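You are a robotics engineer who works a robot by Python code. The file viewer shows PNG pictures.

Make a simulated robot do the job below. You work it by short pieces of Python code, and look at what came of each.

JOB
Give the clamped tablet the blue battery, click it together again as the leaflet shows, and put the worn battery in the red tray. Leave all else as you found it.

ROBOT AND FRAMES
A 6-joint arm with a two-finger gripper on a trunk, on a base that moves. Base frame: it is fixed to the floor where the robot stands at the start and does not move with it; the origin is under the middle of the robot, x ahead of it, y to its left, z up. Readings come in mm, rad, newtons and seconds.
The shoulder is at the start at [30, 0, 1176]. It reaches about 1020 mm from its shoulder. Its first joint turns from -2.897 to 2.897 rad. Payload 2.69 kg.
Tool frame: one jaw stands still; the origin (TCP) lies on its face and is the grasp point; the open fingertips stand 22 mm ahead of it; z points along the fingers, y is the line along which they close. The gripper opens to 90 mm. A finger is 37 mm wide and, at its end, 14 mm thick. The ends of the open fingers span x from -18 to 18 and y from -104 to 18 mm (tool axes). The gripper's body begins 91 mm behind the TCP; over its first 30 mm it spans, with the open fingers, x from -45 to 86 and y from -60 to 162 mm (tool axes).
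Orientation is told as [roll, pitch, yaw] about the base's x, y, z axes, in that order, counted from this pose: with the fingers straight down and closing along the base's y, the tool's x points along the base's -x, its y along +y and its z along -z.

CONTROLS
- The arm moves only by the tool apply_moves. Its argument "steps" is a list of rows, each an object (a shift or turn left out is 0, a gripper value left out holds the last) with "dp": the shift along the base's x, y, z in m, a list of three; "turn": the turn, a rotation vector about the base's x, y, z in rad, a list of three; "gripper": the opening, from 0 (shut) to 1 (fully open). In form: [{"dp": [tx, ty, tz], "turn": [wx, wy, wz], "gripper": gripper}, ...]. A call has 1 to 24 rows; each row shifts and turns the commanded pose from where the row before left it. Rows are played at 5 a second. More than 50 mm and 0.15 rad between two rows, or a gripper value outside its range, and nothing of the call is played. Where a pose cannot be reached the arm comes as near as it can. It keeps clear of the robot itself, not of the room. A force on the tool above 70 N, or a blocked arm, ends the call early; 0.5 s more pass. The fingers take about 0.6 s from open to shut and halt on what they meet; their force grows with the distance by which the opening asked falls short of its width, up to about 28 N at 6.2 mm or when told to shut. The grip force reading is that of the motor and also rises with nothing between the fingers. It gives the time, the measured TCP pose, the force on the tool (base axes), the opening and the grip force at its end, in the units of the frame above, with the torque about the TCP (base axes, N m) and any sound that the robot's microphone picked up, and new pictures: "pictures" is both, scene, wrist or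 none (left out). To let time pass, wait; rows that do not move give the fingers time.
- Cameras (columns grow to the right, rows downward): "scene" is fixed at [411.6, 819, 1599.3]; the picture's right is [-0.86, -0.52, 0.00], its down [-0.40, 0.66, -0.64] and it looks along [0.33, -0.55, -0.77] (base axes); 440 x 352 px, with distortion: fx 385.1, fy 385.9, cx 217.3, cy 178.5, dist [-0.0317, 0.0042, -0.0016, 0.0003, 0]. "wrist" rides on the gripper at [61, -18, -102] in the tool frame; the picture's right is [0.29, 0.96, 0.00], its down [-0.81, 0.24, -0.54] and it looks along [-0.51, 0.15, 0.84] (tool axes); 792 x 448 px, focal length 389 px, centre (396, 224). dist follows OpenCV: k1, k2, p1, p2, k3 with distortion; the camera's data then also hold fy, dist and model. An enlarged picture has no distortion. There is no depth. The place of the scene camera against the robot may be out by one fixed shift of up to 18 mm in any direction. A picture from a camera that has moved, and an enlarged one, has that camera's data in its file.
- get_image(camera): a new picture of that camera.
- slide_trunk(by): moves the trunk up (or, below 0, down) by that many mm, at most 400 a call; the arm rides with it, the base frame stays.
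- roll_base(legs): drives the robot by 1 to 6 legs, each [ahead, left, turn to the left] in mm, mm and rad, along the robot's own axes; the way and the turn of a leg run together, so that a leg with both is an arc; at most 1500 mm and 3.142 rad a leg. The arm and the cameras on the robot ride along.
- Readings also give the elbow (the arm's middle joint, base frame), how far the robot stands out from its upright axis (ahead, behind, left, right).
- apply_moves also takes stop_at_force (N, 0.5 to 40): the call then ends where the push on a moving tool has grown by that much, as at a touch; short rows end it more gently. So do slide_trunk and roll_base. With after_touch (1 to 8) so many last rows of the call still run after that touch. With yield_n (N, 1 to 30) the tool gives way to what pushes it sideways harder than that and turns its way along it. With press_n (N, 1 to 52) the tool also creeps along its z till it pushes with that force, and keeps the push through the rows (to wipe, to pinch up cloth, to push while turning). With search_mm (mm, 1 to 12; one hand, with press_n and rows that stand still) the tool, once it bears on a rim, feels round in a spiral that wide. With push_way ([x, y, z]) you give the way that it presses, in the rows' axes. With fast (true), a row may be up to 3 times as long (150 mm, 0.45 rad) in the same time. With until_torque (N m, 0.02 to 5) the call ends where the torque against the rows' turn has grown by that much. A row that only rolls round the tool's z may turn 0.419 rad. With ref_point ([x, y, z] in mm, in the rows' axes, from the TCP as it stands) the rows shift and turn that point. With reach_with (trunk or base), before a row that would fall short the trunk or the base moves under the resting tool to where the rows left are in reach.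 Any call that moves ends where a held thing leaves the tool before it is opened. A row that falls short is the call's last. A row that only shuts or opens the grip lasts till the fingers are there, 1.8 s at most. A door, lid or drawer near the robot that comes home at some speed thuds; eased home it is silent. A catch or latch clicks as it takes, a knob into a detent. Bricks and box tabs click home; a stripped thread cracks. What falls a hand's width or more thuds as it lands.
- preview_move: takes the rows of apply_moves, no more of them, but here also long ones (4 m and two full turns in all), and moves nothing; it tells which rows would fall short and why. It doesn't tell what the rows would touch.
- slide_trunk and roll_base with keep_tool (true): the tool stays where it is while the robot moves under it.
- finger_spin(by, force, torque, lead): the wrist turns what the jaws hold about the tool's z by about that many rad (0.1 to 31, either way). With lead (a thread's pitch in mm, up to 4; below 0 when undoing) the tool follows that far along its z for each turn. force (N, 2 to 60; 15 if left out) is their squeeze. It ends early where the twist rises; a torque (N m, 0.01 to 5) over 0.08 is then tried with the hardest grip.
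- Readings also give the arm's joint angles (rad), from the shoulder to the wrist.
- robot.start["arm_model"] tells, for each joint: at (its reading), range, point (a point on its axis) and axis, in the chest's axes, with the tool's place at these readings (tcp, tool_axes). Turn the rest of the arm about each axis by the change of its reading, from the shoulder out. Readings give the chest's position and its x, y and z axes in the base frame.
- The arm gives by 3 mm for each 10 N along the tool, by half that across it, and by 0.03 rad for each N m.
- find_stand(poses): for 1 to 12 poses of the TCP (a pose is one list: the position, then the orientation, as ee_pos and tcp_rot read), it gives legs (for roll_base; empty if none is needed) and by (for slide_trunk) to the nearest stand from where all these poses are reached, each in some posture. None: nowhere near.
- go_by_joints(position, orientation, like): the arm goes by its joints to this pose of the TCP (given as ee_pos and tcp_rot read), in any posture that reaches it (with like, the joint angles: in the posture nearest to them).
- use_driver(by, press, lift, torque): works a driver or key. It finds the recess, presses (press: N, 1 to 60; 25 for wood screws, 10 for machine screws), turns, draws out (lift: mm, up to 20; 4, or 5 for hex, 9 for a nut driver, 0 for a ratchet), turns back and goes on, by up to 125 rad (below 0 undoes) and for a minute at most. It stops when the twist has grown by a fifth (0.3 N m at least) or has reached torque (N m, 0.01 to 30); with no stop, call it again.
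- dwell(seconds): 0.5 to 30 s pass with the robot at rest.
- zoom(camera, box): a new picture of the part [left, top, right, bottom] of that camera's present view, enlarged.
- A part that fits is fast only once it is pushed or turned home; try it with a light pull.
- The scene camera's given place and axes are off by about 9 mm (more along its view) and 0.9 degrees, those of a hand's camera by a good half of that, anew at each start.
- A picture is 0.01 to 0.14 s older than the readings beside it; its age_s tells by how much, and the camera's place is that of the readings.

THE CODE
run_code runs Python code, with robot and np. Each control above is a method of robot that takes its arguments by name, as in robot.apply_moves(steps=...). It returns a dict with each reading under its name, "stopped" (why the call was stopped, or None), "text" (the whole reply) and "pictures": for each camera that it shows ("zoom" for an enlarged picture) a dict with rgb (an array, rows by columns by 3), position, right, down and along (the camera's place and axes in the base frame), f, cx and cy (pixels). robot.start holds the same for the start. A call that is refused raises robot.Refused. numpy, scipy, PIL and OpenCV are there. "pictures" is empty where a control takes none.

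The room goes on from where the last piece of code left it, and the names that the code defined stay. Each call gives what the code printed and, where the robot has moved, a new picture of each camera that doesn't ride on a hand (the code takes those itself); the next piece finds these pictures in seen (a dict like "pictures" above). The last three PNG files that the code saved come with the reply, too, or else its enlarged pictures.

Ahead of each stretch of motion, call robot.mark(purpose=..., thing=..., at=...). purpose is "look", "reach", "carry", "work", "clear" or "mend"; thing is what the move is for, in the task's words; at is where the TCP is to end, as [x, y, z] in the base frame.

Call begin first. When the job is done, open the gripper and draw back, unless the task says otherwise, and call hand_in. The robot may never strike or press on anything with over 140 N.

Request:
begin()

```text
The code runs in /workdir/runs/start0.
time_s: 0.0
ee_pos: [436.0, -45.1, 1001.1]
tcp_rot: [0.0, 0.001, 0.0]
wrist_force: [0.4, 0.6, -0.8]
moment: [-0.03, -0.01, 0.01]
width: 90.1
grasp_force: 0.0
joint angles: [0.108, 0.36, 0.0, 2.246, 0.0, 0.536, -0.108]
elbow: [205.7, -22.3, 1542.1]
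trunk travel left (down, up): [-245.0, 295.0]
robot x, y, heading: [-1.9, 1.0, -0.001]
stands out: [518.0, 270.0, 270.0, 270.0]
chest position: [3.8, -1.1, 1175.6]
chest axes: [[1.0, 0.0, -0.0025], [0.0, 1.0, 0.0002], [0.0025, -0.0002, 1.0]]
at 0 s; pictures: scene
```

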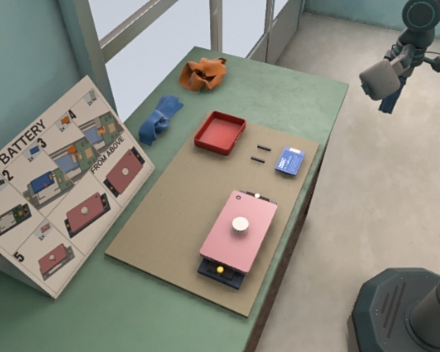

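```python
print(robot.start.keys())
print(robot.start['text'])
print(robot.start['arm_model'])
p=robot.start['pictures']['scene']
print({k:v for k,v in p.items() if k!='rgb'})
from PIL import Image
def sv(pic,name):
    Image.fromarray(np.asarray(pic['rgb']).astype('uint8')).save(name)
r=robot.zoom(camera='scene',box=[0,70,165,300]); sv(r['pictures']['zoom'],'a.png'); print(r['text']); print(r['pictures']['zoom']['rgb'].shape)
r=robot.zoom(camera='scene',box=[180,180,300,300]); sv(r['pictures']['zoom'],'b.png')
r=robot.get_image(camera='wrist'); sv(r['pictures']['wrist'],'c.png');print({k:v for k,v in r['pictures']['wrist'].items() if k!='rgb'})
```

```text
dict_keys(['stopped', 'text', 'time_s', 'ee_pos', 'tcp_rot', 'wrist_force', 'moment', 'width', 'grasp_force', 'joint angles', 'elbow', 'trunk travel left (down, up)', 'robot x, y, heading', 'stands out', 'chest position', 'chest axes', 'pictures', 'arm_model'])
time_s: 0.0
ee_pos: [436.0, -45.1, 1001.1]
tcp_rot: [0.0, 0.001, 0.0]
wrist_force: [0.4, 0.6, -0.8]
moment: [-0.03, -0.01, 0.01]
width: 90.1
grasp_force: 0.0
joint angles: [0.108, 0.36, 0.0, 2.246, 0.0, 0.536, -0.108]
elbow: [205.7, -22.3, 1542.1]
trunk travel left (down, up): [-245.0, 295.0]
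robot x, y, heading: [-1.9, 1.0, -0.001]
stands out: [518.0, 270.0, 270.0, 270.0]
chest position: [3.8, -1.1, 1175.6]
chest axes: [[1.0, 0.0, -0.0025], [0.0, 1.0, 0.0002], [0.0025, -0.0002, 1.0]]
{'at': [0.10769, 0.35884, 0.0, 2.24606, 0.0, 0.53512, -0.10786], 'range': [[-2.86234, 2.86234], [-1.46608, 2.05949], [0.0, 0.0], [0.03491, 2.56563], [-2.86234, 2.86234], [-2.00713, 2.00713], [-3.00197, 3.00197]], 'point': [[27.5, 0.2, -172.4], [27.1, 0.3, 0.7], [69.3, -4.3, 114.8], [204.6, -18.9, 367.1], [299.5, -29.2, 284.5], [429.5, -43.2, 66.1], [429.7, -43.2, -3.9]], 'axis': [[0.0025, -0.0002, -1.0], [0.1074, 0.9942, 0.0], [0.0, 0.0, 0.0], [0.1074, 0.9942, 0.0], [0.5104, -0.0551, -0.8582], [0.1075, 0.9942, 0.0001], [0.004, -0.0004, -1.0]], 'slides': [False, False, False, False, False, False, False], 'tcp': [430.4, -43.3, -171.9], 'tool_axes': [[-1.0, -0.0001, -0.004], [-0.0001, 1.0, -0.0004], [0.004, -0.0004, -1.0]]}
{'position': array([ 411.6,  819. , 1599.3]), 'right': array([-0.857 , -0.5154,  0.    ]), 'down': array([-0.3966,  0.6595, -0.6386]), 'along': array([ 0.3291, -0.5472, -0.7696]), 'f': 385.1, 'cx': 217.3, 'cy': 178.5, 'fy': 385.9, 'dist': array([-0.0317,  0.0042, -0.0016,  0.0003,  0.    ]), 'model': 'radial', 'age_s': 0.084}
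1.51 times; it has an f, cx and cy of its own
(351, 440, 3)
{'position': array([ 374.3,  -62.3, 1103.2]), 'right': array([-2.898e-01,  9.571e-01,  3.000e-04]), 'down': array([0.8081, 0.2445, 0.5359]), 'along': array([ 0.5129,  0.1556, -0.8442]), 'f': 389.3, 'cx': 396.0, 'cy': 224.0, 'age_s': 0.091}
at 0 s; pictures: a.png, b.png, c.png
```

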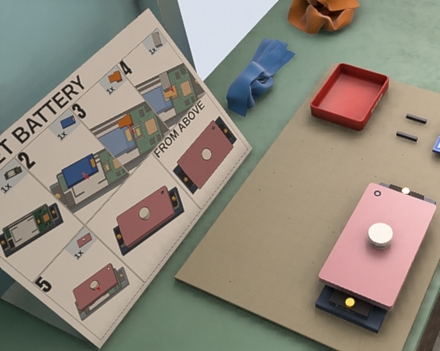

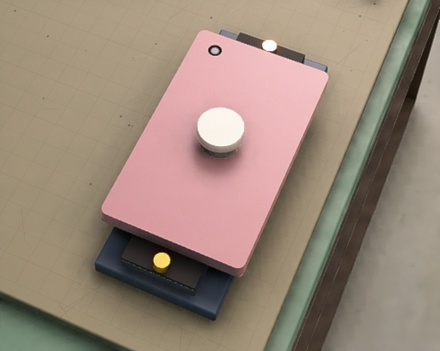

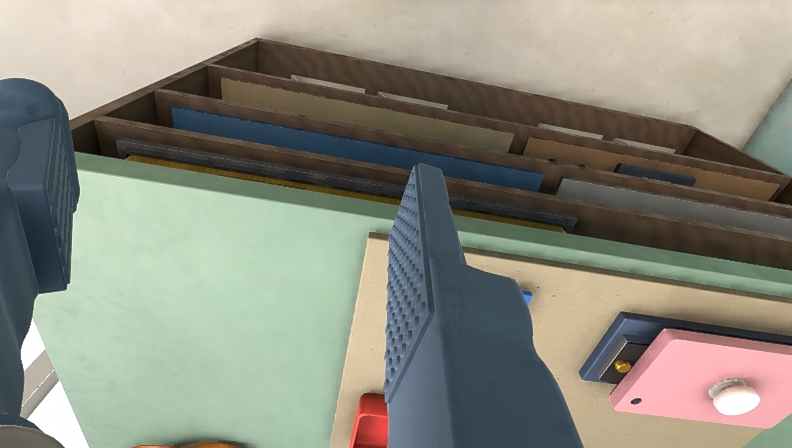

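```python
import cv2
def Z(cam,box,name=None,scale=2):
    r=robot.zoom(camera=cam,box=box); p=r['pictures']['zoom']
    if name:
        im=Image.fromarray(np.asarray(p['rgb']).astype('uint8')); im=im.resize((int(im.width*scale),int(im.height*scale)),Image.LANCZOS); im.save(name)
    return p
# mosaic
def mosaic(cam,x0,y0,nx,ny,w=73.33,h=58.67):
    rows=[];ps=[]
    for j in range(ny):
        row=[]
        for i in range(nx):
            p=Z(cam,[x0+i*w,y0+j*h,x0+(i+1)*w,y0+(j+1)*h]); ps.append(p)
    return ps
ps=mosaic('scene',0,70,3,5,w=62,h=48)
print([ (p['rgb'].shape,p['f'],p['cx'],p['cy']) for p in ps])
print({k:v for k,v in ps[0].items() if k!='rgb'})
```

```text
[((351, 440, 3), 2659.4, 1518.4, 761.8), ((351, 440, 3), 2694.4, 1094.4, 767.8), ((351, 440, 3), 2719.6, 661.1, 771.9), ((351, 440, 3), 2669.8, 1522.6, 429.0), ((351, 440, 3), 2701.6, 1095.5, 431.4), ((351, 440, 3), 2723.2, 661.3, 433.1), ((351, 440, 3), 2666.3, 1521.2, 93.6), ((351, 440, 3), 2698.0, 1094.6, 93.8), ((351, 440, 3), 2723.2, 661.3, 93.6), ((351, 440, 3), 2655.9, 1517.6, -239.6), ((351, 440, 3), 2690.9, 1093.5, -242.7), ((351, 440, 3), 2716.0, 660.8, -245.1), ((351, 440, 3), 2642.2, 1513.7, -571.1), ((351, 440, 3), 2680.3, 1092.1, -578.1), ((351, 440, 3), 2708.8, 660.8, -583.8)]
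{'position': array([ 411.6,  819. , 1599.3]), 'right': array([-0.857 , -0.5154,  0.    ]), 'down': array([-0.3966,  0.6595, -0.6386]), 'along': array([ 0.3291, -0.5472, -0.7696]), 'f': 2659.4, 'cx': 1518.4, 'cy': 761.8, 'age_s': 0.084}
at 0 s; pictures: 017_zoom.png, 018_zoom.png, 019_zoom.png
```

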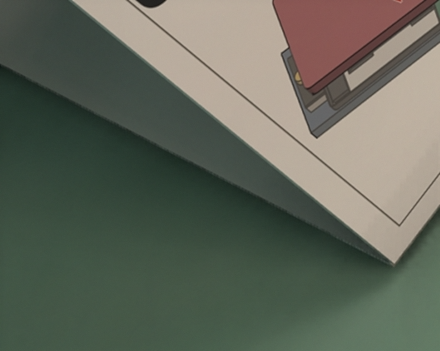

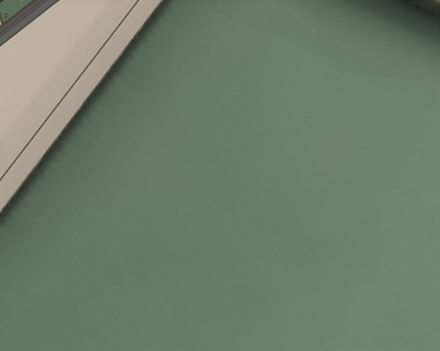

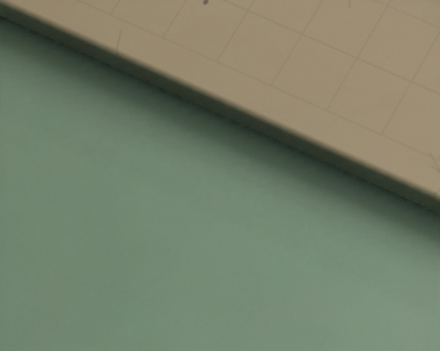

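```python
def ray(p,u,v):
    if 'dist' in p and p.get('dist') is not None:
        K=np.array([[p['f'],0,p['cx']],[0,p.get('fy',p['f']),p['cy']],[0,0,1]])
        x,y=cv2.undistortPoints(np.array([[[u,v]]],float),K,np.array(p['dist']))[0,0]
    else:
        x=(u-p['cx'])/p['f']; y=(v-p['cy'])/p.get('fy',p['f'])
    d=np.array(p['right'])*x+np.array(p['down'])*y+np.array(p['along'])
    return np.array(p['position'],float),d/np.linalg.norm(d)
def onz(p,u,v,z):
    o,d=ray(p,u,v); return o+d*(z-o[2])/d[2]
def proj(p,P):
    P=np.asarray(P,float); q=P-np.array(p['position'])
    zz=q@np.array(p['along']); x=q@np.array(p['right'])/zz; y=q@np.array(p['down'])/zz
    if p.get('dist') is not None:
        k1,k2,p1,p2,k3=p['dist']; r2=x*x+y*y; s=1+k1*r2+k2*r2**2+k3*r2**3
        x,y=x*s+2*p1*x*y+p2*(r2+2*x*x), y*s+p1*(r2+2*y*y)+2*p2*x*y
    return np.stack([p['cx']+p['f']*x,p['cy']+p.get('fy',p['f'])*y],-1)
def tri(obs):
    A=np.zeros((3,3));b=np.zeros(3);rs=[]
    for p,u,v in obs:
        o,d=ray(p,u,v);M=np.eye(3)-np.outer(d,d);A+=M;b+=M@o;rs.append((o,M))
    X=np.linalg.solve(A,b)
    return X,[round(float(np.linalg.norm(M@(X-o))),2) for o,M in rs]
def warp(pics,O,ex,ey,w,h,res):
    U,V=np.meshgrid(np.arange(int(w*res))/res,np.arange(int(h*res))/res)
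    P=np.array(O)[None,None]+U[...,None]*np.array(ex)+V[...,None]*np.array(ey)
    out=np.zeros(U.shape+(3,),np.uint8)
    for p in pics:
        uv=proj(p,P).astype(np.float32); H,W=p['rgb'].shape[:2]
        m=(uv[...,0]>=-0.5)&(uv[...,0]<=W-0.5)&(uv[...,1]>=-0.5)&(uv[...,1]<=H-0.5)
        im=cv2.remap(np.asarray(p['rgb']).astype('uint8'),uv[...,0],uv[...,1],cv2.INTER_CUBIC,borderMode=cv2.BORDER_REPLICATE)
        out[m]=im[m]
    return out
S0=robot.start['pictures']['scene']; W0=r['pictures']['wrist']
print('knob',tri([(S0,240,223),(W0,737,398)]))
print('mat corner',tri([(S0,320,142.5),(W0,369,236)]))
print('lens',tri([(S0,238.5,197.5),(W0,636,401)]))
leaf=ps
```

```text
knob (array([618.62124193, 378.28982407, 860.98432291]), [3.29, 3.29])
mat corner (array([571.12972872, -25.36412148, 801.0908197 ]), [5.98, 5.98])
lens (array([665.63526975, 303.05163236, 845.31478342]), [7.29, 7.29])
at 0 s; pictures: none, as the robot has not moved
```

```python
BR=onz(S0,155.5,168,800);BL=onz(S0,56,298,800)
ex=(BR-BL);Wd=np.linalg.norm(ex);ex/=Wd
o,d=ray(S0,88,75); t=((BR-o)@ex)/(d@ex); TR=o+t*d
ey=BR-TR;Ht=np.linalg.norm(ey);ey/=Ht
print(BL,BR,TR,Wd,Ht)
TL=TR-ex*Wd
im=warp(leaf,TL,ex,ey,Wd,Ht,4)
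Image.fromarray(im).save('leaf.png');print(im.shape)
LF=(TL,ex,ey,Wd,Ht)
```

```text
[879.39717176 717.898962   800.        ] [919.01327152 306.47509556 800.        ] [1067.51786909  320.77463779 1058.73194084] 413.3267874723135 298.66420880182216
(1194, 1653, 3)
at 0 s; pictures: leaf.png
```

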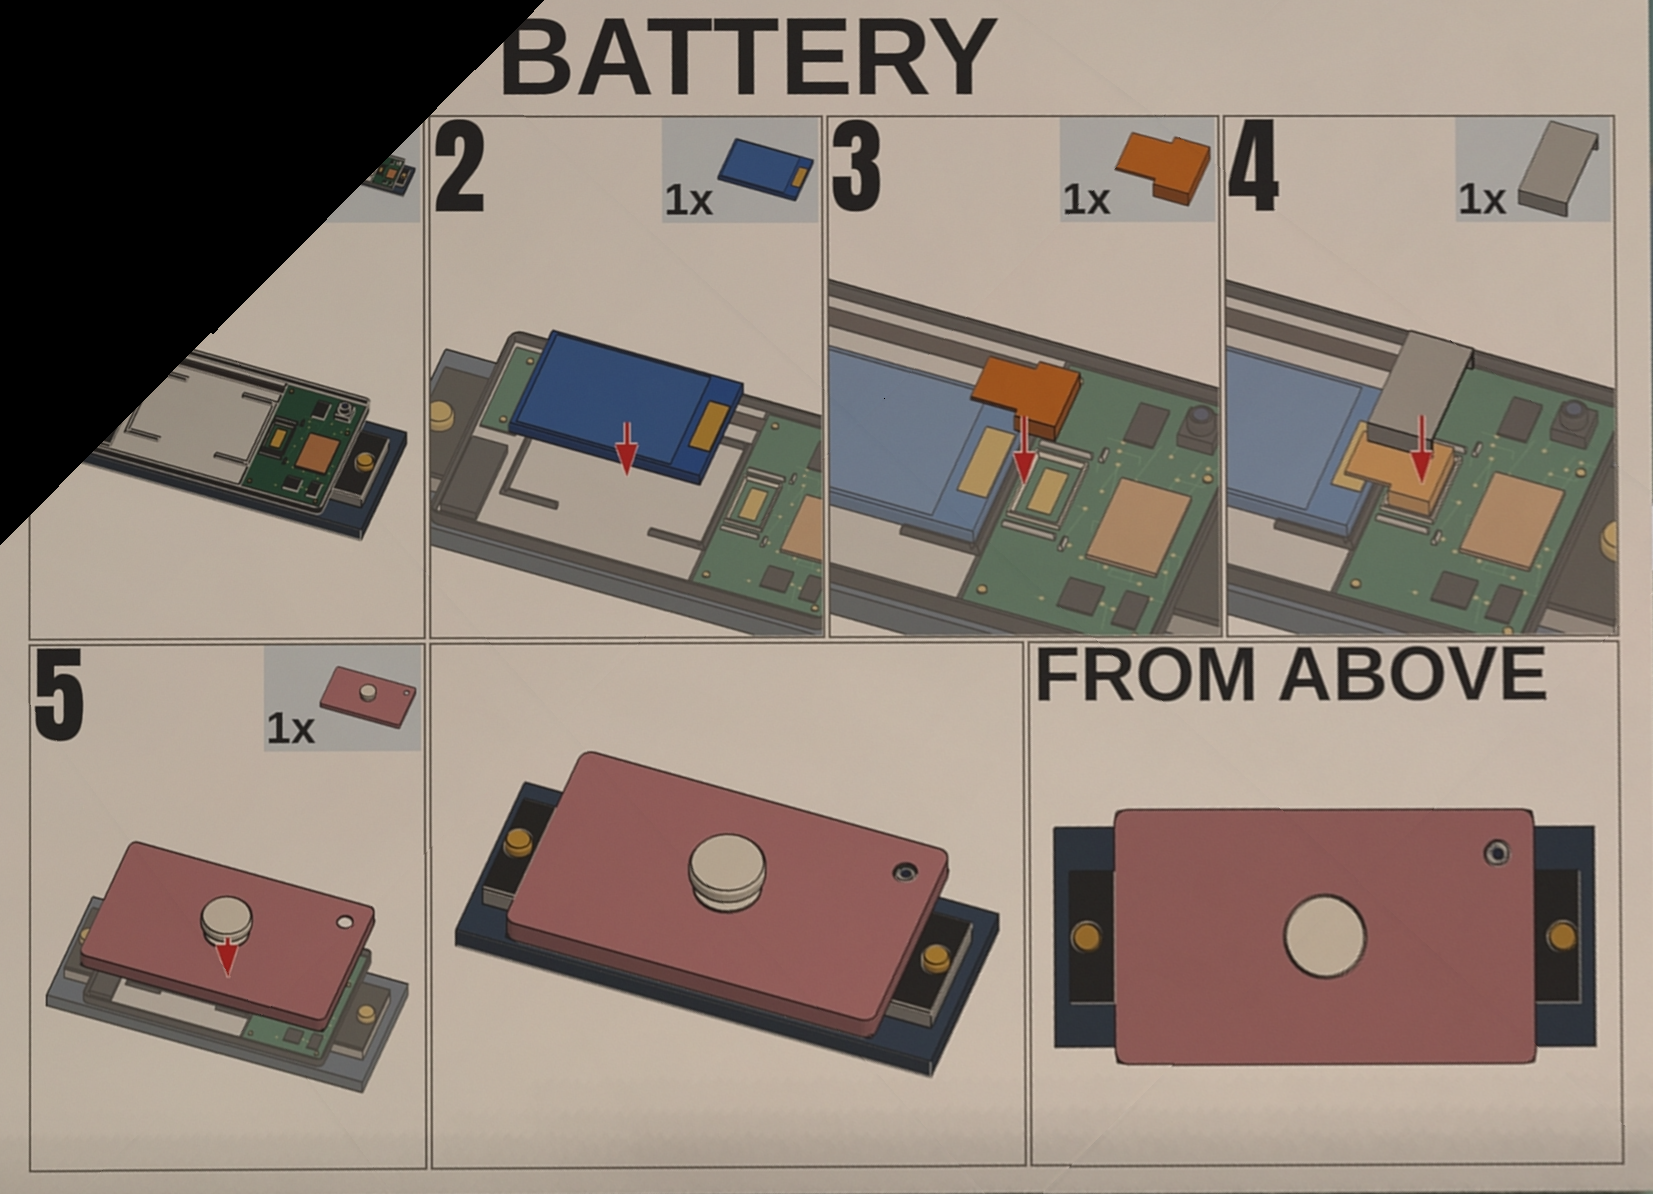

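```python
mat=mosaic('scene',100,100,4,5,w=58,h=46)
# top view: picture right = -y, picture down = -x
def top(pics,x1,y1,w,h,z,res,name=None,grid=None):
    im=warp(pics,[x1,y1,z],[0,-1,0],[-1,0,0],w,h,res).copy()
    if grid:
        ov=im.copy()
        for y in np.arange(np.ceil((y1-w)/grid)*grid,y1+1e-6,grid):
            u=int(round((y1-y)*res)); cv2.line(ov,(u,0),(u,im.shape[0]),(255,255,0),1); cv2.putText(im,str(int(y)),(u+2,12),0,0.4,(255,255,0),1);cv2.putText(ov,str(int(y)),(u+2,12),0,0.4,(255,255,0),1)
        for x in np.arange(np.ceil((x1-h)/grid)*grid,x1+1e-6,grid):
            v=int(round((x1-x)*res)); cv2.line(ov,(0,v),(im.shape[1],v),(255,255,0),1); cv2.putText(im,str(int(x)),(2,v-2),0,0.4,(255,255,0),1);cv2.putText(ov,str(int(x)),(2,v-2),0,0.4,(255,255,0),1)
        im=cv2.addWeighted(im,0.7,ov,0.3,0)
    if name: Image.fromarray(im).save(name)
    return im
top(mat,950,600,680,480,806,2,'a.png',50)
Z('scene',[245,135,315,185],'b.png',2.5)
Z('scene',[190,235,260,295],'c.png',2.5);
```

```text
at 0 s; pictures: a.png, b.png, c.png
```

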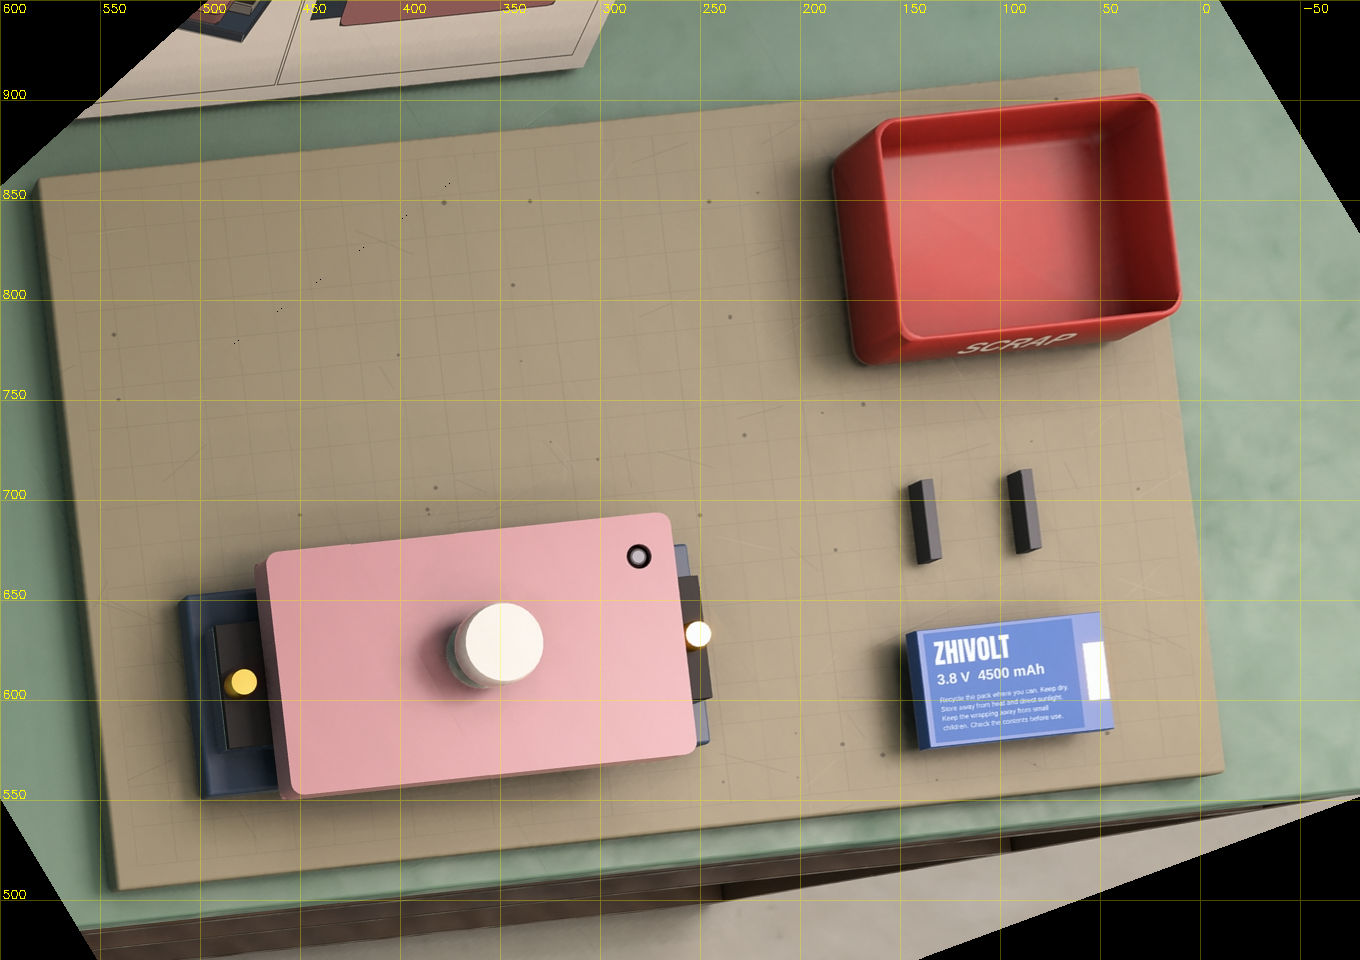

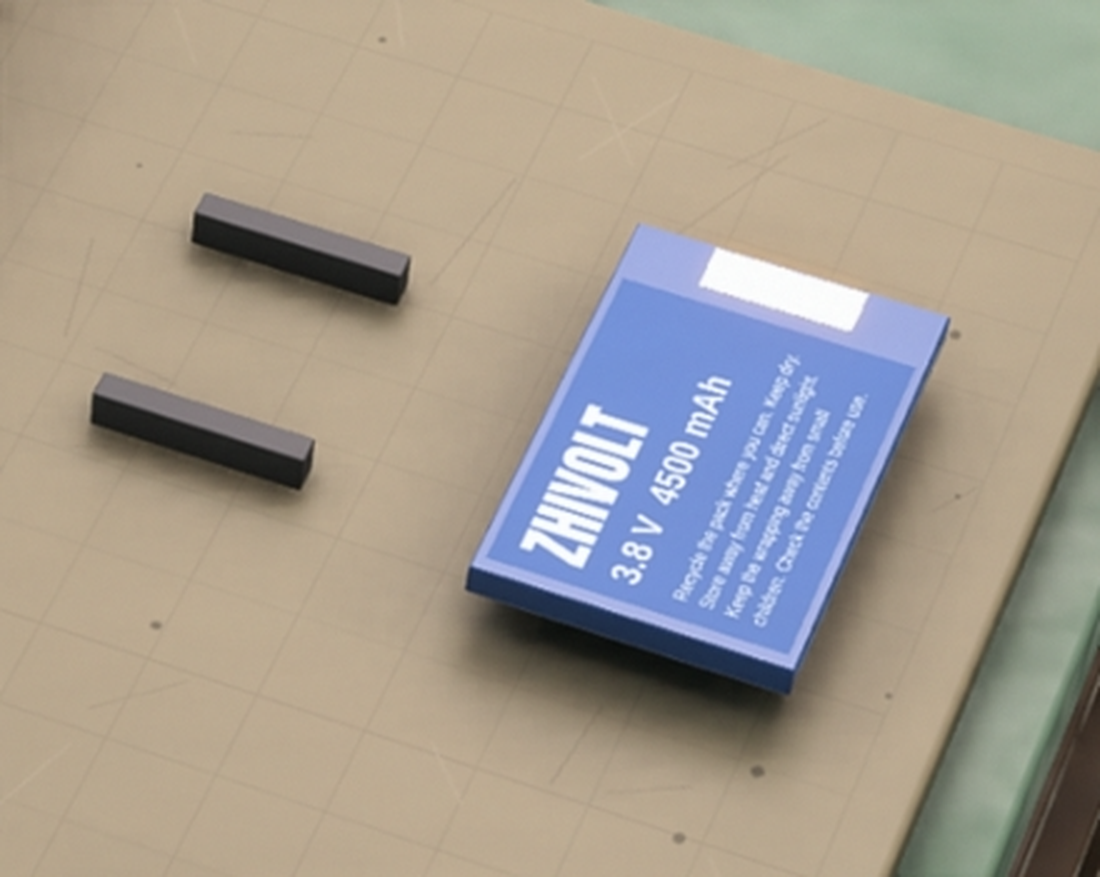

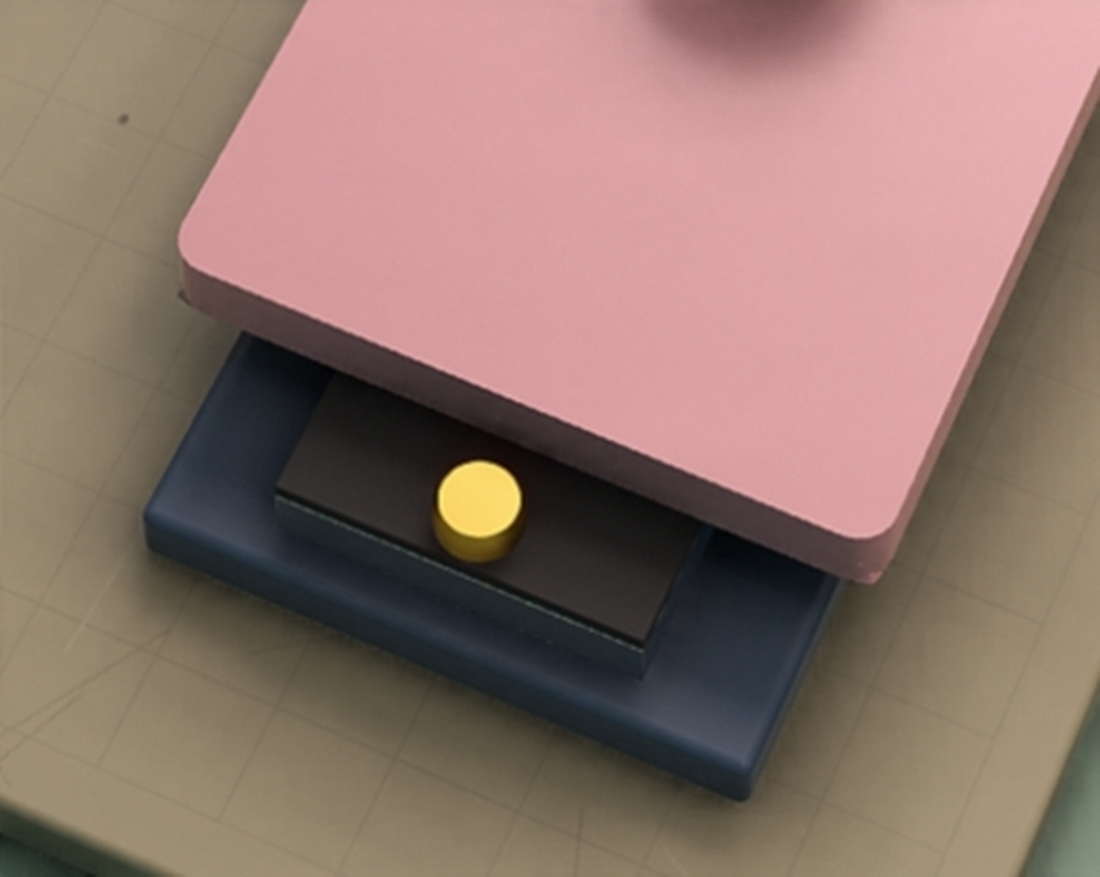

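```python
Z('scene',[340,40,440,120],'a.png',2.5)
wz1=Z('wrist',[570,300,792,448],'b.png',1.5)
wz2=Z('wrist',[0,60,480,330],'c.png',1.5); print(wz1['rgb'].shape)
```

```text
(448, 792, 3)
at 0 s; pictures: a.png, b.png, c.png
```

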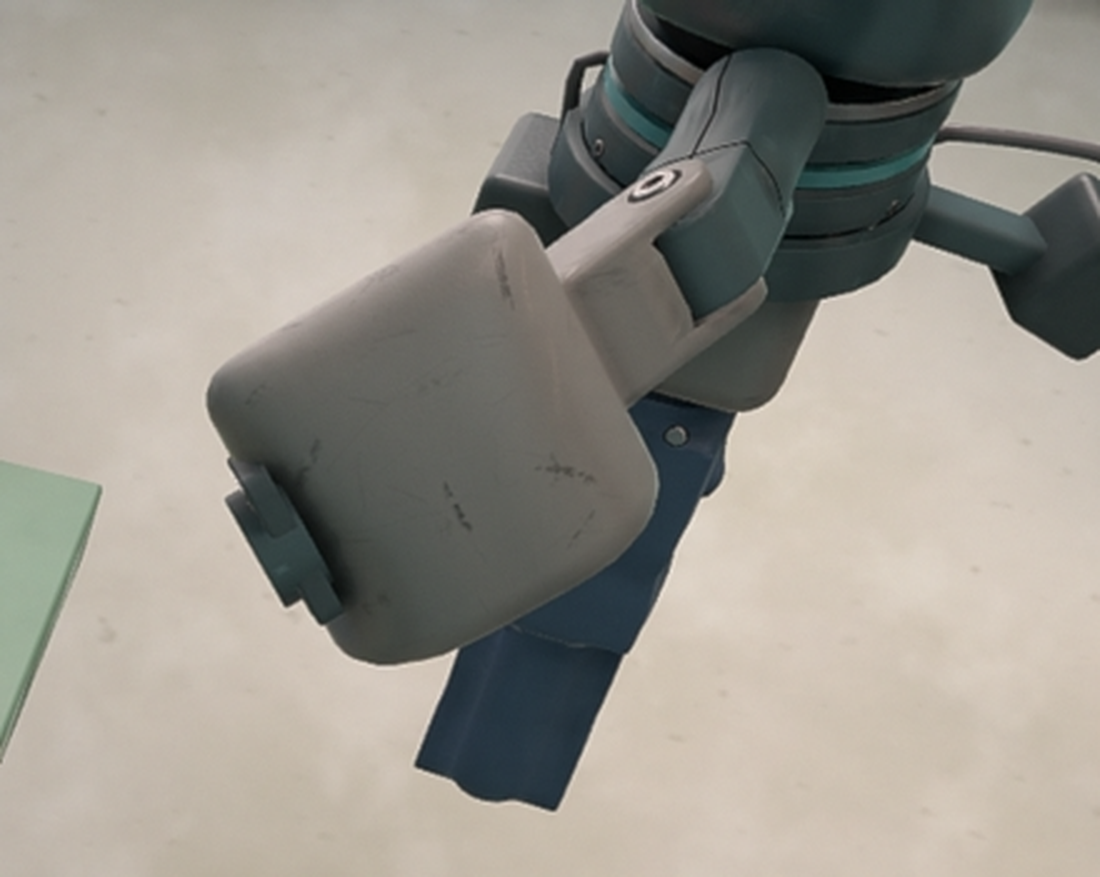

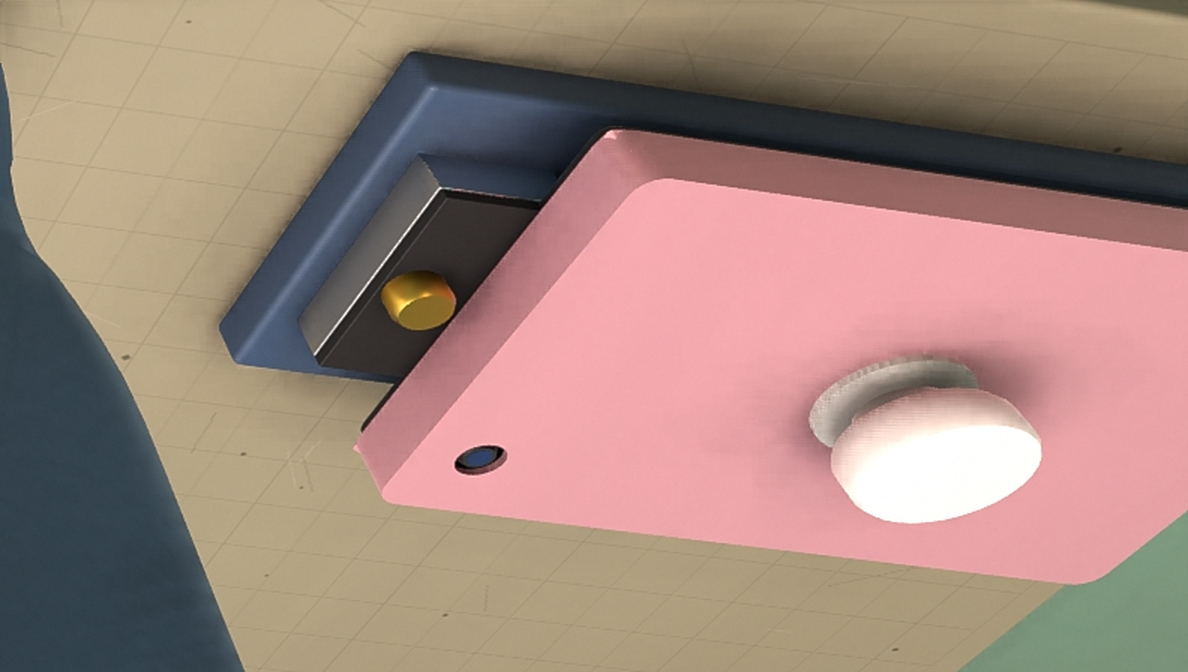

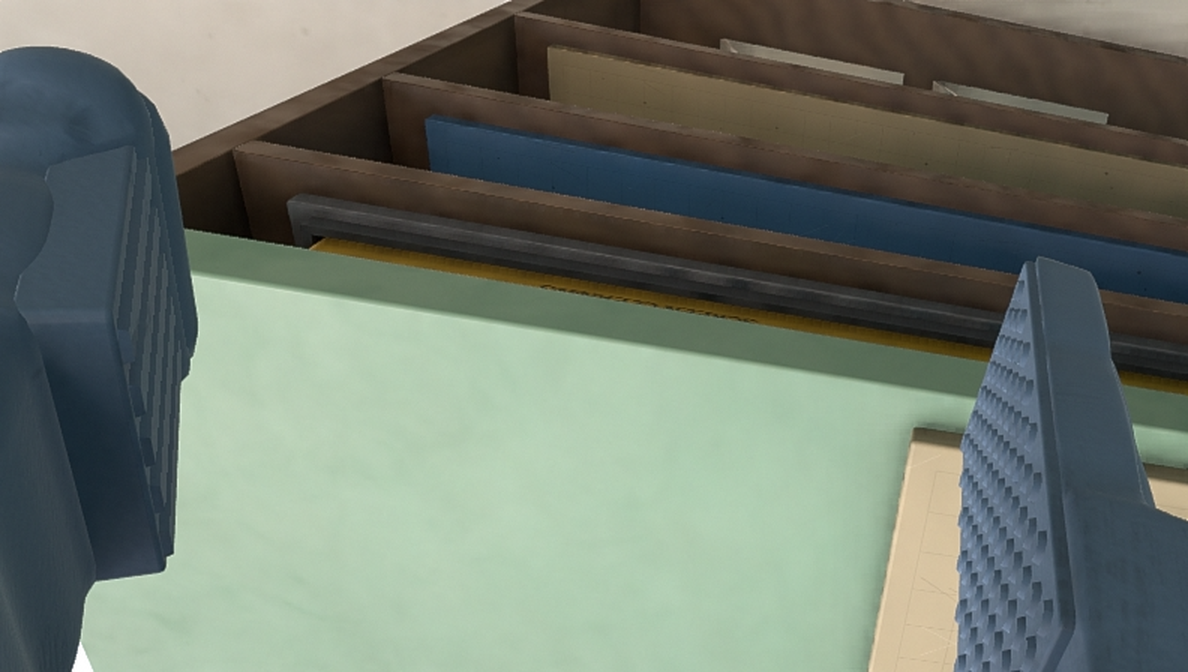

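```python
from scipy.spatial.transform import Rotation as Rot
R0=np.diag([-1.,1,-1])
def Rof(rpy): return Rot.from_euler('xyz',rpy).as_matrix()@R0
state=dict(robot.start)
def wmos(n=3,box=(0,0,792,448)):
    x0,y0,x1,y1=box;w=(x1-x0)/n;h=(y1-y0)/n
    return [Z('wrist',[x0+i*w,y0+j*h,x0+(i+1)*w,y0+(j+1)*h]) for j in range(n) for i in range(n)]
V={}
def snap(name,n=3):
    r=robot.get_image(camera='wrist'); p=r['pictures']['wrist']
    V[name]=dict(full=p,tiles=wmos(n),pos=np.array(state['ee_pos']),rot=np.array(state['tcp_rot']),width=state['width'])
    return V[name]
def show(r):
    print({k:r.get(k) for k in ['stopped','time_s','ee_pos','tcp_rot','wrist_force','moment','width','grasp_force']})
    for l in r['text'].split('\n'):
        if l.split(':')[0] not in ['time_s','ee_pos','tcp_rot','wrist_force','moment','width','grasp_force','joint angles','elbow','trunk travel left (down, up)','robot x, y, heading','stands out','chest position','chest axes']: print('  >',l)
def rows_to(pts,rot=None,grip=None,vmax=40,wmax=0.13,p0=None,r0=None,g0=None,nmin=2,gspan=(0,1),rspan=(0,1),ease=True):
    # smooth path through control points (quadratic corner rounding), eased
    p0=np.array(state['ee_pos'] if p0 is None else p0,float); r0=np.array(state['tcp_rot'] if r0 is None else r0,float)
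    pts=np.atleast_2d(np.array(pts,float)); P=[p0]+list(pts)
    dense=[P[0]]
    for i in range(1,len(P)-1):
        a,b,c=P[i-1],P[i],P[i+1]; rr=min(30,0.45*np.linalg.norm(b-a),0.45*np.linalg.norm(c-b))
        s=b+(a-b)/np.linalg.norm(a-b)*rr; e=b+(c-b)/np.linalg.norm(c-b)*rr
        for t in np.linspace(0,1,12): dense.append((1-t)**2*s+2*t*(1-t)*b+t*t*e)
    dense.append(P[-1]); dense=np.array(dense)
    L=np.r_[0,np.cumsum(np.linalg.norm(np.diff(dense,axis=0),axis=1))]
    rv=np.zeros(3) if rot is None else Rot.from_matrix(Rof(rot)@Rof(r0).T).as_rotvec()
    g0=state['width']/90 if g0 is None else g0
    for n in range(nmin,25):
        t=np.linspace(0,1,n+1); s=(0.55*t+0.45*(3*t*t-2*t**3)) if ease else t
        Q=np.stack([np.interp(s*L[-1],L,dense[:,k]) for k in range(3)],1)
        sr=np.clip((s-rspan[0])/(rspan[1]-rspan[0]),0,1)
        if np.linalg.norm(np.diff(Q,axis=0),axis=1).max()<=vmax and np.diff(sr).max()*np.linalg.norm(rv)<=wmax: break
    rows=[]
    for i in range(n):
        row={'dp':list((Q[i+1]-Q[i])/1000),'turn':list(rv*(sr[i+1]-sr[i]))}
        if grip is not None:
            sg=np.clip((s[i+1]-gspan[0])/(gspan[1]-gspan[0]),0,1)
            if sg>0: row['gripper']=float(np.clip(g0+(grip/90-g0)*sg,0,1))
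        rows.append(row)
    return rows
log=[]
def do(rows,**kw):
    global state
    r=robot.apply_moves(steps=rows,**kw); state=r; log.append({k:v for k,v in r.items() if k!='pictures'}); show(r); return r
v=snap('w0')
print(robot.get_image(camera='wrist').keys())
YAW=np.pi/2+0.10
rows=rows_to([[595,376,930]],rot=[0,0,YAW],grip=60)
print(len(rows)); print(robot.preview_move(steps=rows)['text'])
for P in ([760,395,850],[790,130,860],[575,120,840],[600,300,850]):
    print(P,robot.preview_move(steps=[{'dp':list((np.array(P)-state['ee_pos'])/1000),'turn':[0,0,YAW]}])['text'])
top(v['tiles'],950,600,680,480,806,2,'a.png',50);
```

```text
dict_keys(['stopped', 'text', 'taken', 'pictures'])
16
every row is in reach
[760, 395, 850] would fall short: row 1 (row 1: the arm is stretched; short by 56.0 mm and 0.157 rad; no clear posture reaches the last pose from here; it does with the base 200.0 mm ahead and 0.0 to the left; with reach_with the robot looks for a place from which the rows are in reach)
[790, 130, 860] every row is in reach
[575, 120, 840] every row is in reach
[600, 300, 850] every row is in reach
at 0 s; pictures: scene, a.png
```

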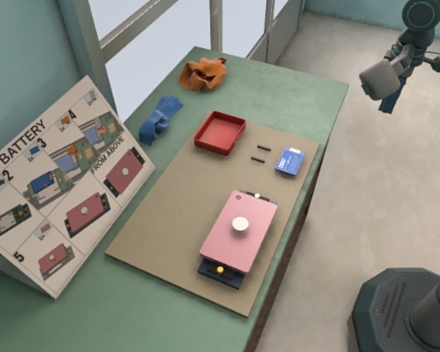

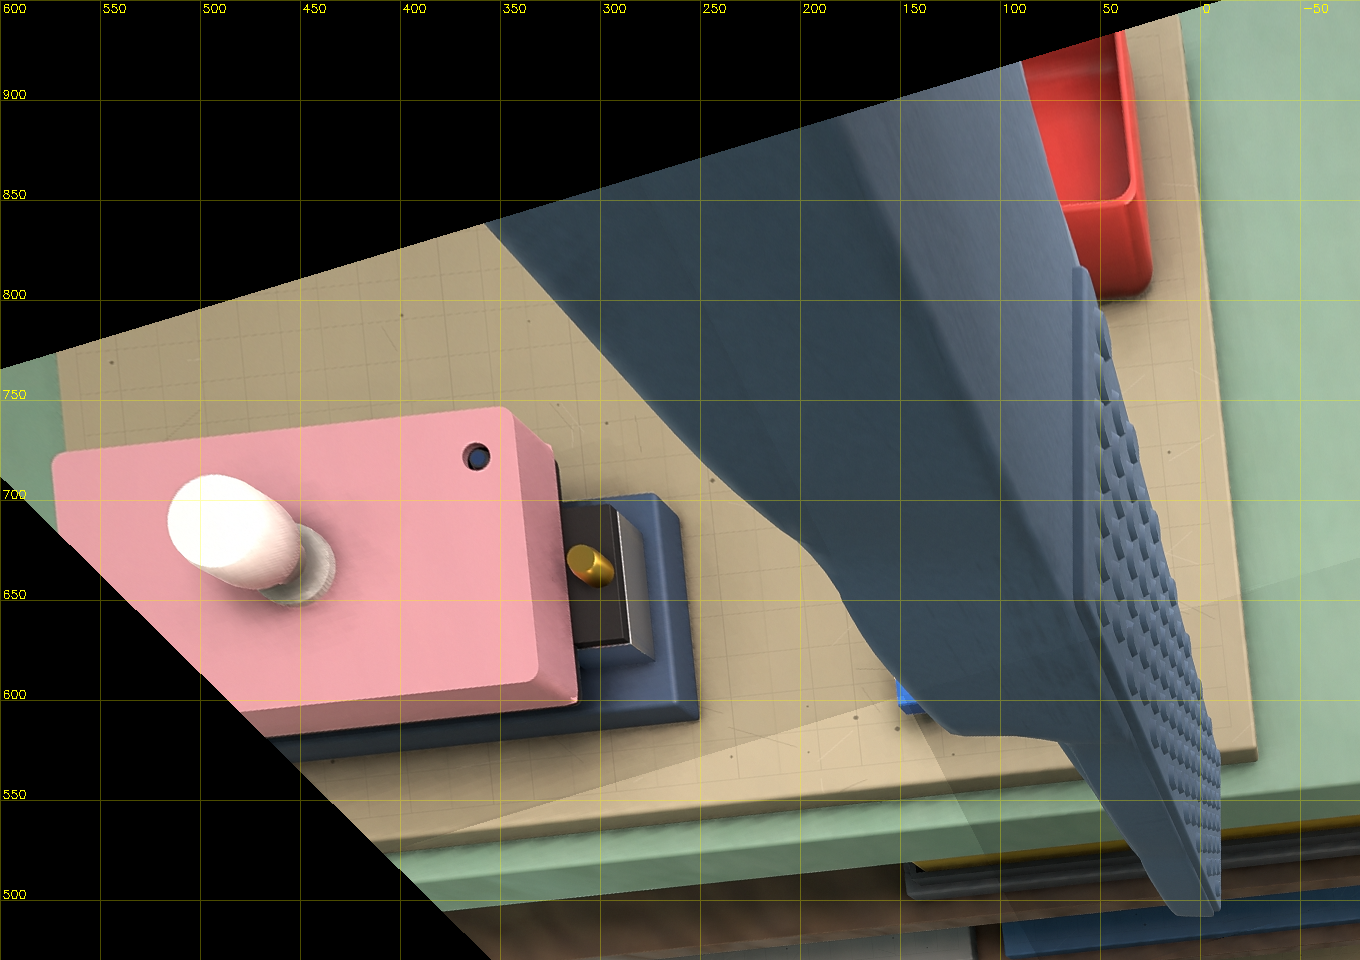

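```python
robot.mark(purpose='reach',thing='tablet cover',at=[546,155,1001])
r=robot.roll_base(legs=[[110,200,0]]); state=r; show(r); print(r['robot x, y, heading'])
v=snap('w1'); sv(v['full'],'b.png')
top(v['tiles'],950,600,680,480,806,2,'a.png',50);
```

```text
{'stopped': None, 'time_s': 2.0, 'ee_pos': [546.3, 158.7, 1000.6], 'tcp_rot': [-0.002, 0.002, 0.004], 'wrist_force': [-0.8, 0.5, 0.4], 'moment': [-0.05, 0.01, 0.01], 'width': 90.1, 'grasp_force': 0.0}
[112.3, 197.7, 0.005]
at 2 s; pictures: scene, b.png, a.png
```

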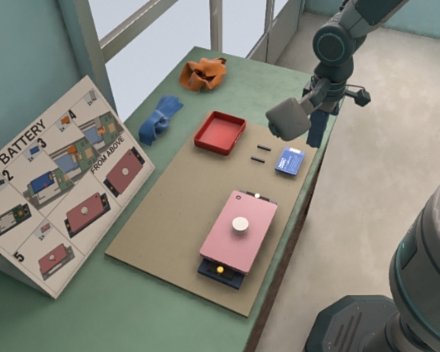

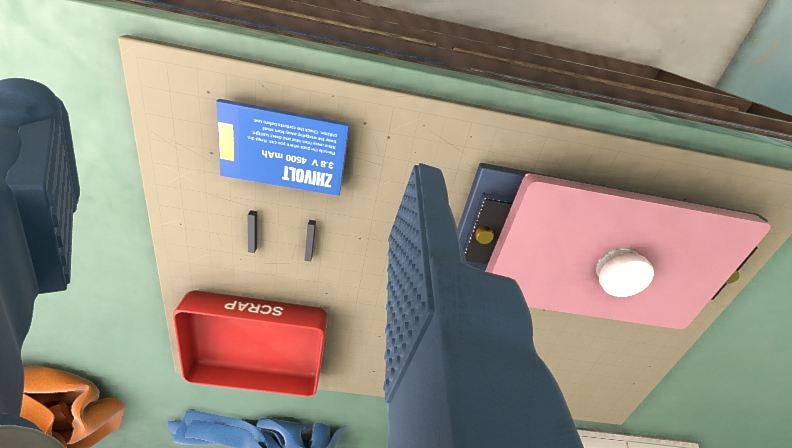

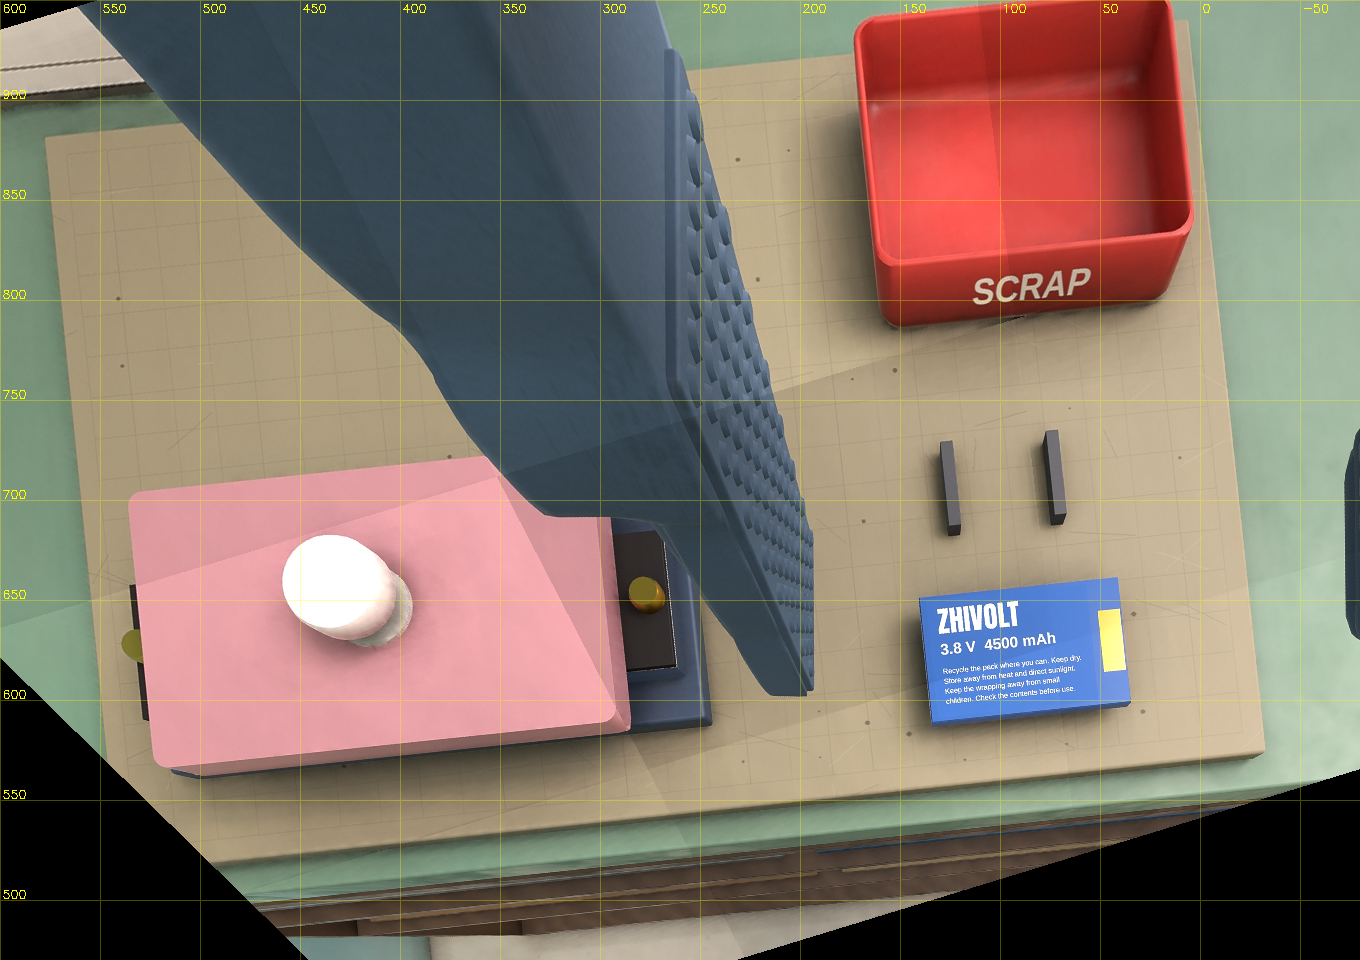

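```python
robot.mark(purpose='reach',thing='tablet cover',at=[596,368,945])
r=do(rows_to([[596,368,945]],rot=[0,0,YAW],grip=56,wmax=0.148))
v=snap('w2'); sv(v['full'],'b.png')
top(v['tiles'],950,600,680,480,806,2,'a.png',50);
```

```text
{'stopped': None, 'time_s': 6.4, 'ee_pos': [594.4, 368.6, 947.4], 'tcp_rot': [0.002, -0.002, 1.671], 'wrist_force': [0.1, 0.0, -0.1], 'moment': [-0.02, 0.03, 0.02], 'width': 54.3, 'grasp_force': 0.0}
  > joints allow a turn about the tool's z of: [4.189, -1.571]
at 6 s; pictures: scene, b.png, a.png
```

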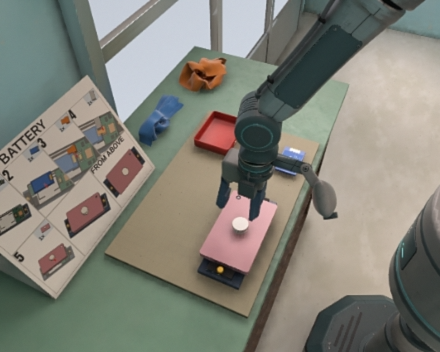

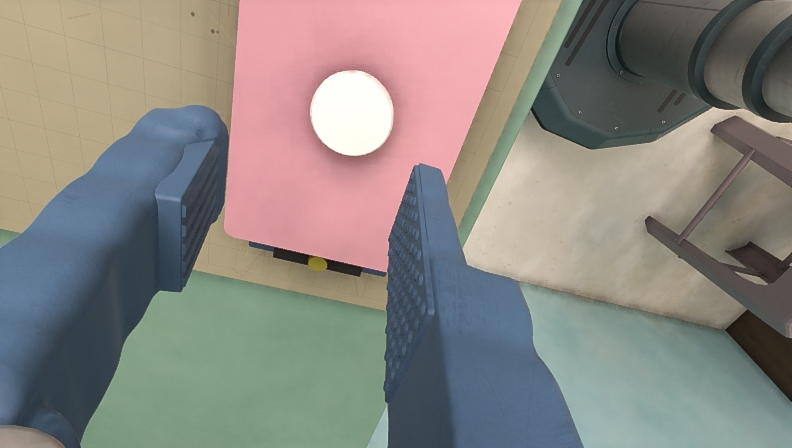

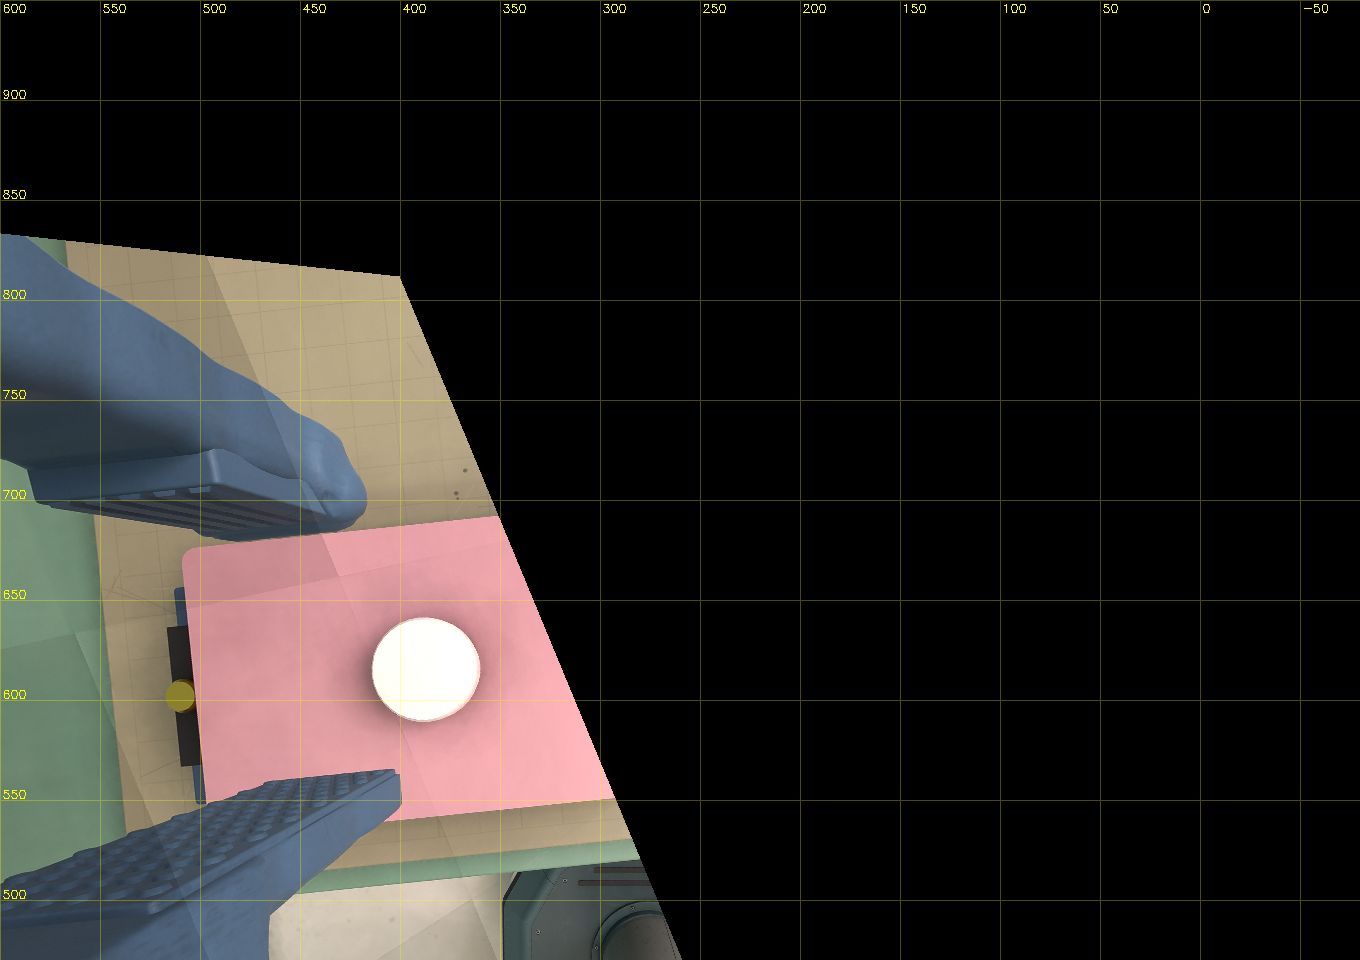

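```python
def camR(p): return np.stack([p['right'],p['down'],p['along']],1)
for k,v in V.items():
    R=Rof(v['rot']);p=v['full']
    print(k,np.round(R.T@(p['position']-v['pos']),2),np.round(Rot.from_matrix(R.T@camR(p)).as_rotvec(),4))
V['s0']=dict(full=S0,tiles=mat)
obs0={'s0':dict(d1=(114,335),d2=(118,399),d3=(435,488),d4=(427,509),d7=(730,317),d8=(709,202),d9=(863,404),d11=(835,550),d12=(842,744),d13=(883,755),d14=(1138,489),d16=(700,515),d17=(598,459),d18=(398,355),d19=(723,781),d20=(758,193),d21=(822,412)),
'w1':dict(d1=(118,298),d2=(122,366),d3=(449,457),d7=(758,279),d8=(738,159),d9=(895,370),d11=(863,521),d12=(867,722),d13=(909,734),d14=(1179,458),d20=(788,150),d21=(852,379),d19=(742,761)),
'w0':dict(d2=(112,362),d12=(856,717),d13=(897,728),d14=(1169,452),d16=(712,480),d17=(606,423),d18=(402,315),d19=(731,756)),
'w2':dict(d3=(465,470),d4=(456,493))}
def refine_dot(tiles,P,rad=1.8):
    P=np.array(P,float)
    for it in range(3):
        im=top(tiles,P[0]+3,P[1]+3,6.1,6.1,P[2],10).astype(float).mean(2)
        yy,xx=np.mgrid[:im.shape[0],:im.shape[1]]; m=np.hypot(xx-30,yy-30)<rad*10
        d=np.median(im)-im; d=np.clip(d-0.35*d[m].max(),0,None)*m
        P[0]-=((d*yy).sum()/d.sum()-30)/10; P[1]-=((d*xx).sum()/d.sum()-30)/10
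    return P
def camdir(view,P):
    p=V[view]['full']; q=camR(p).T@(np.array(P)-p['position']); return q/q[2]
OBS=[] # view, name, normalized dir
for k,o in obs0.items():
    for n,(u,v_) in o.items():
        P=refine_dot(V[k]['tiles'],[950-v_/2,600-u/2,806]); OBS.append((k,n,camdir(k,P)))
def crop(k,u,v_,half=40,res=5): return top(V[k]['tiles'],950-v_/2+half,600-u/2+half,2*half,2*half,806,res)
im=np.vstack([np.hstack([crop('s0',504,643),crop('w0',215,520),crop('w1',330,580),crop('w2',426,670)]),np.hstack([crop('s0',244,682),crop('w0',583,560),crop('w1',140,645),crop('w2',180,696)])])
Image.fromarray(im).save('a.png')
```

```text
w0 [  61.8   -17.2  -102.04] [-0.4867 -0.3611  1.2405]
w1 [  61.58  -18.26 -101.64] [-0.4895 -0.3598  1.2423]
w2 [  61.94  -18.07 -101.76] [-0.4857 -0.3603  1.2426]
at 6 s; pictures: a.png
```

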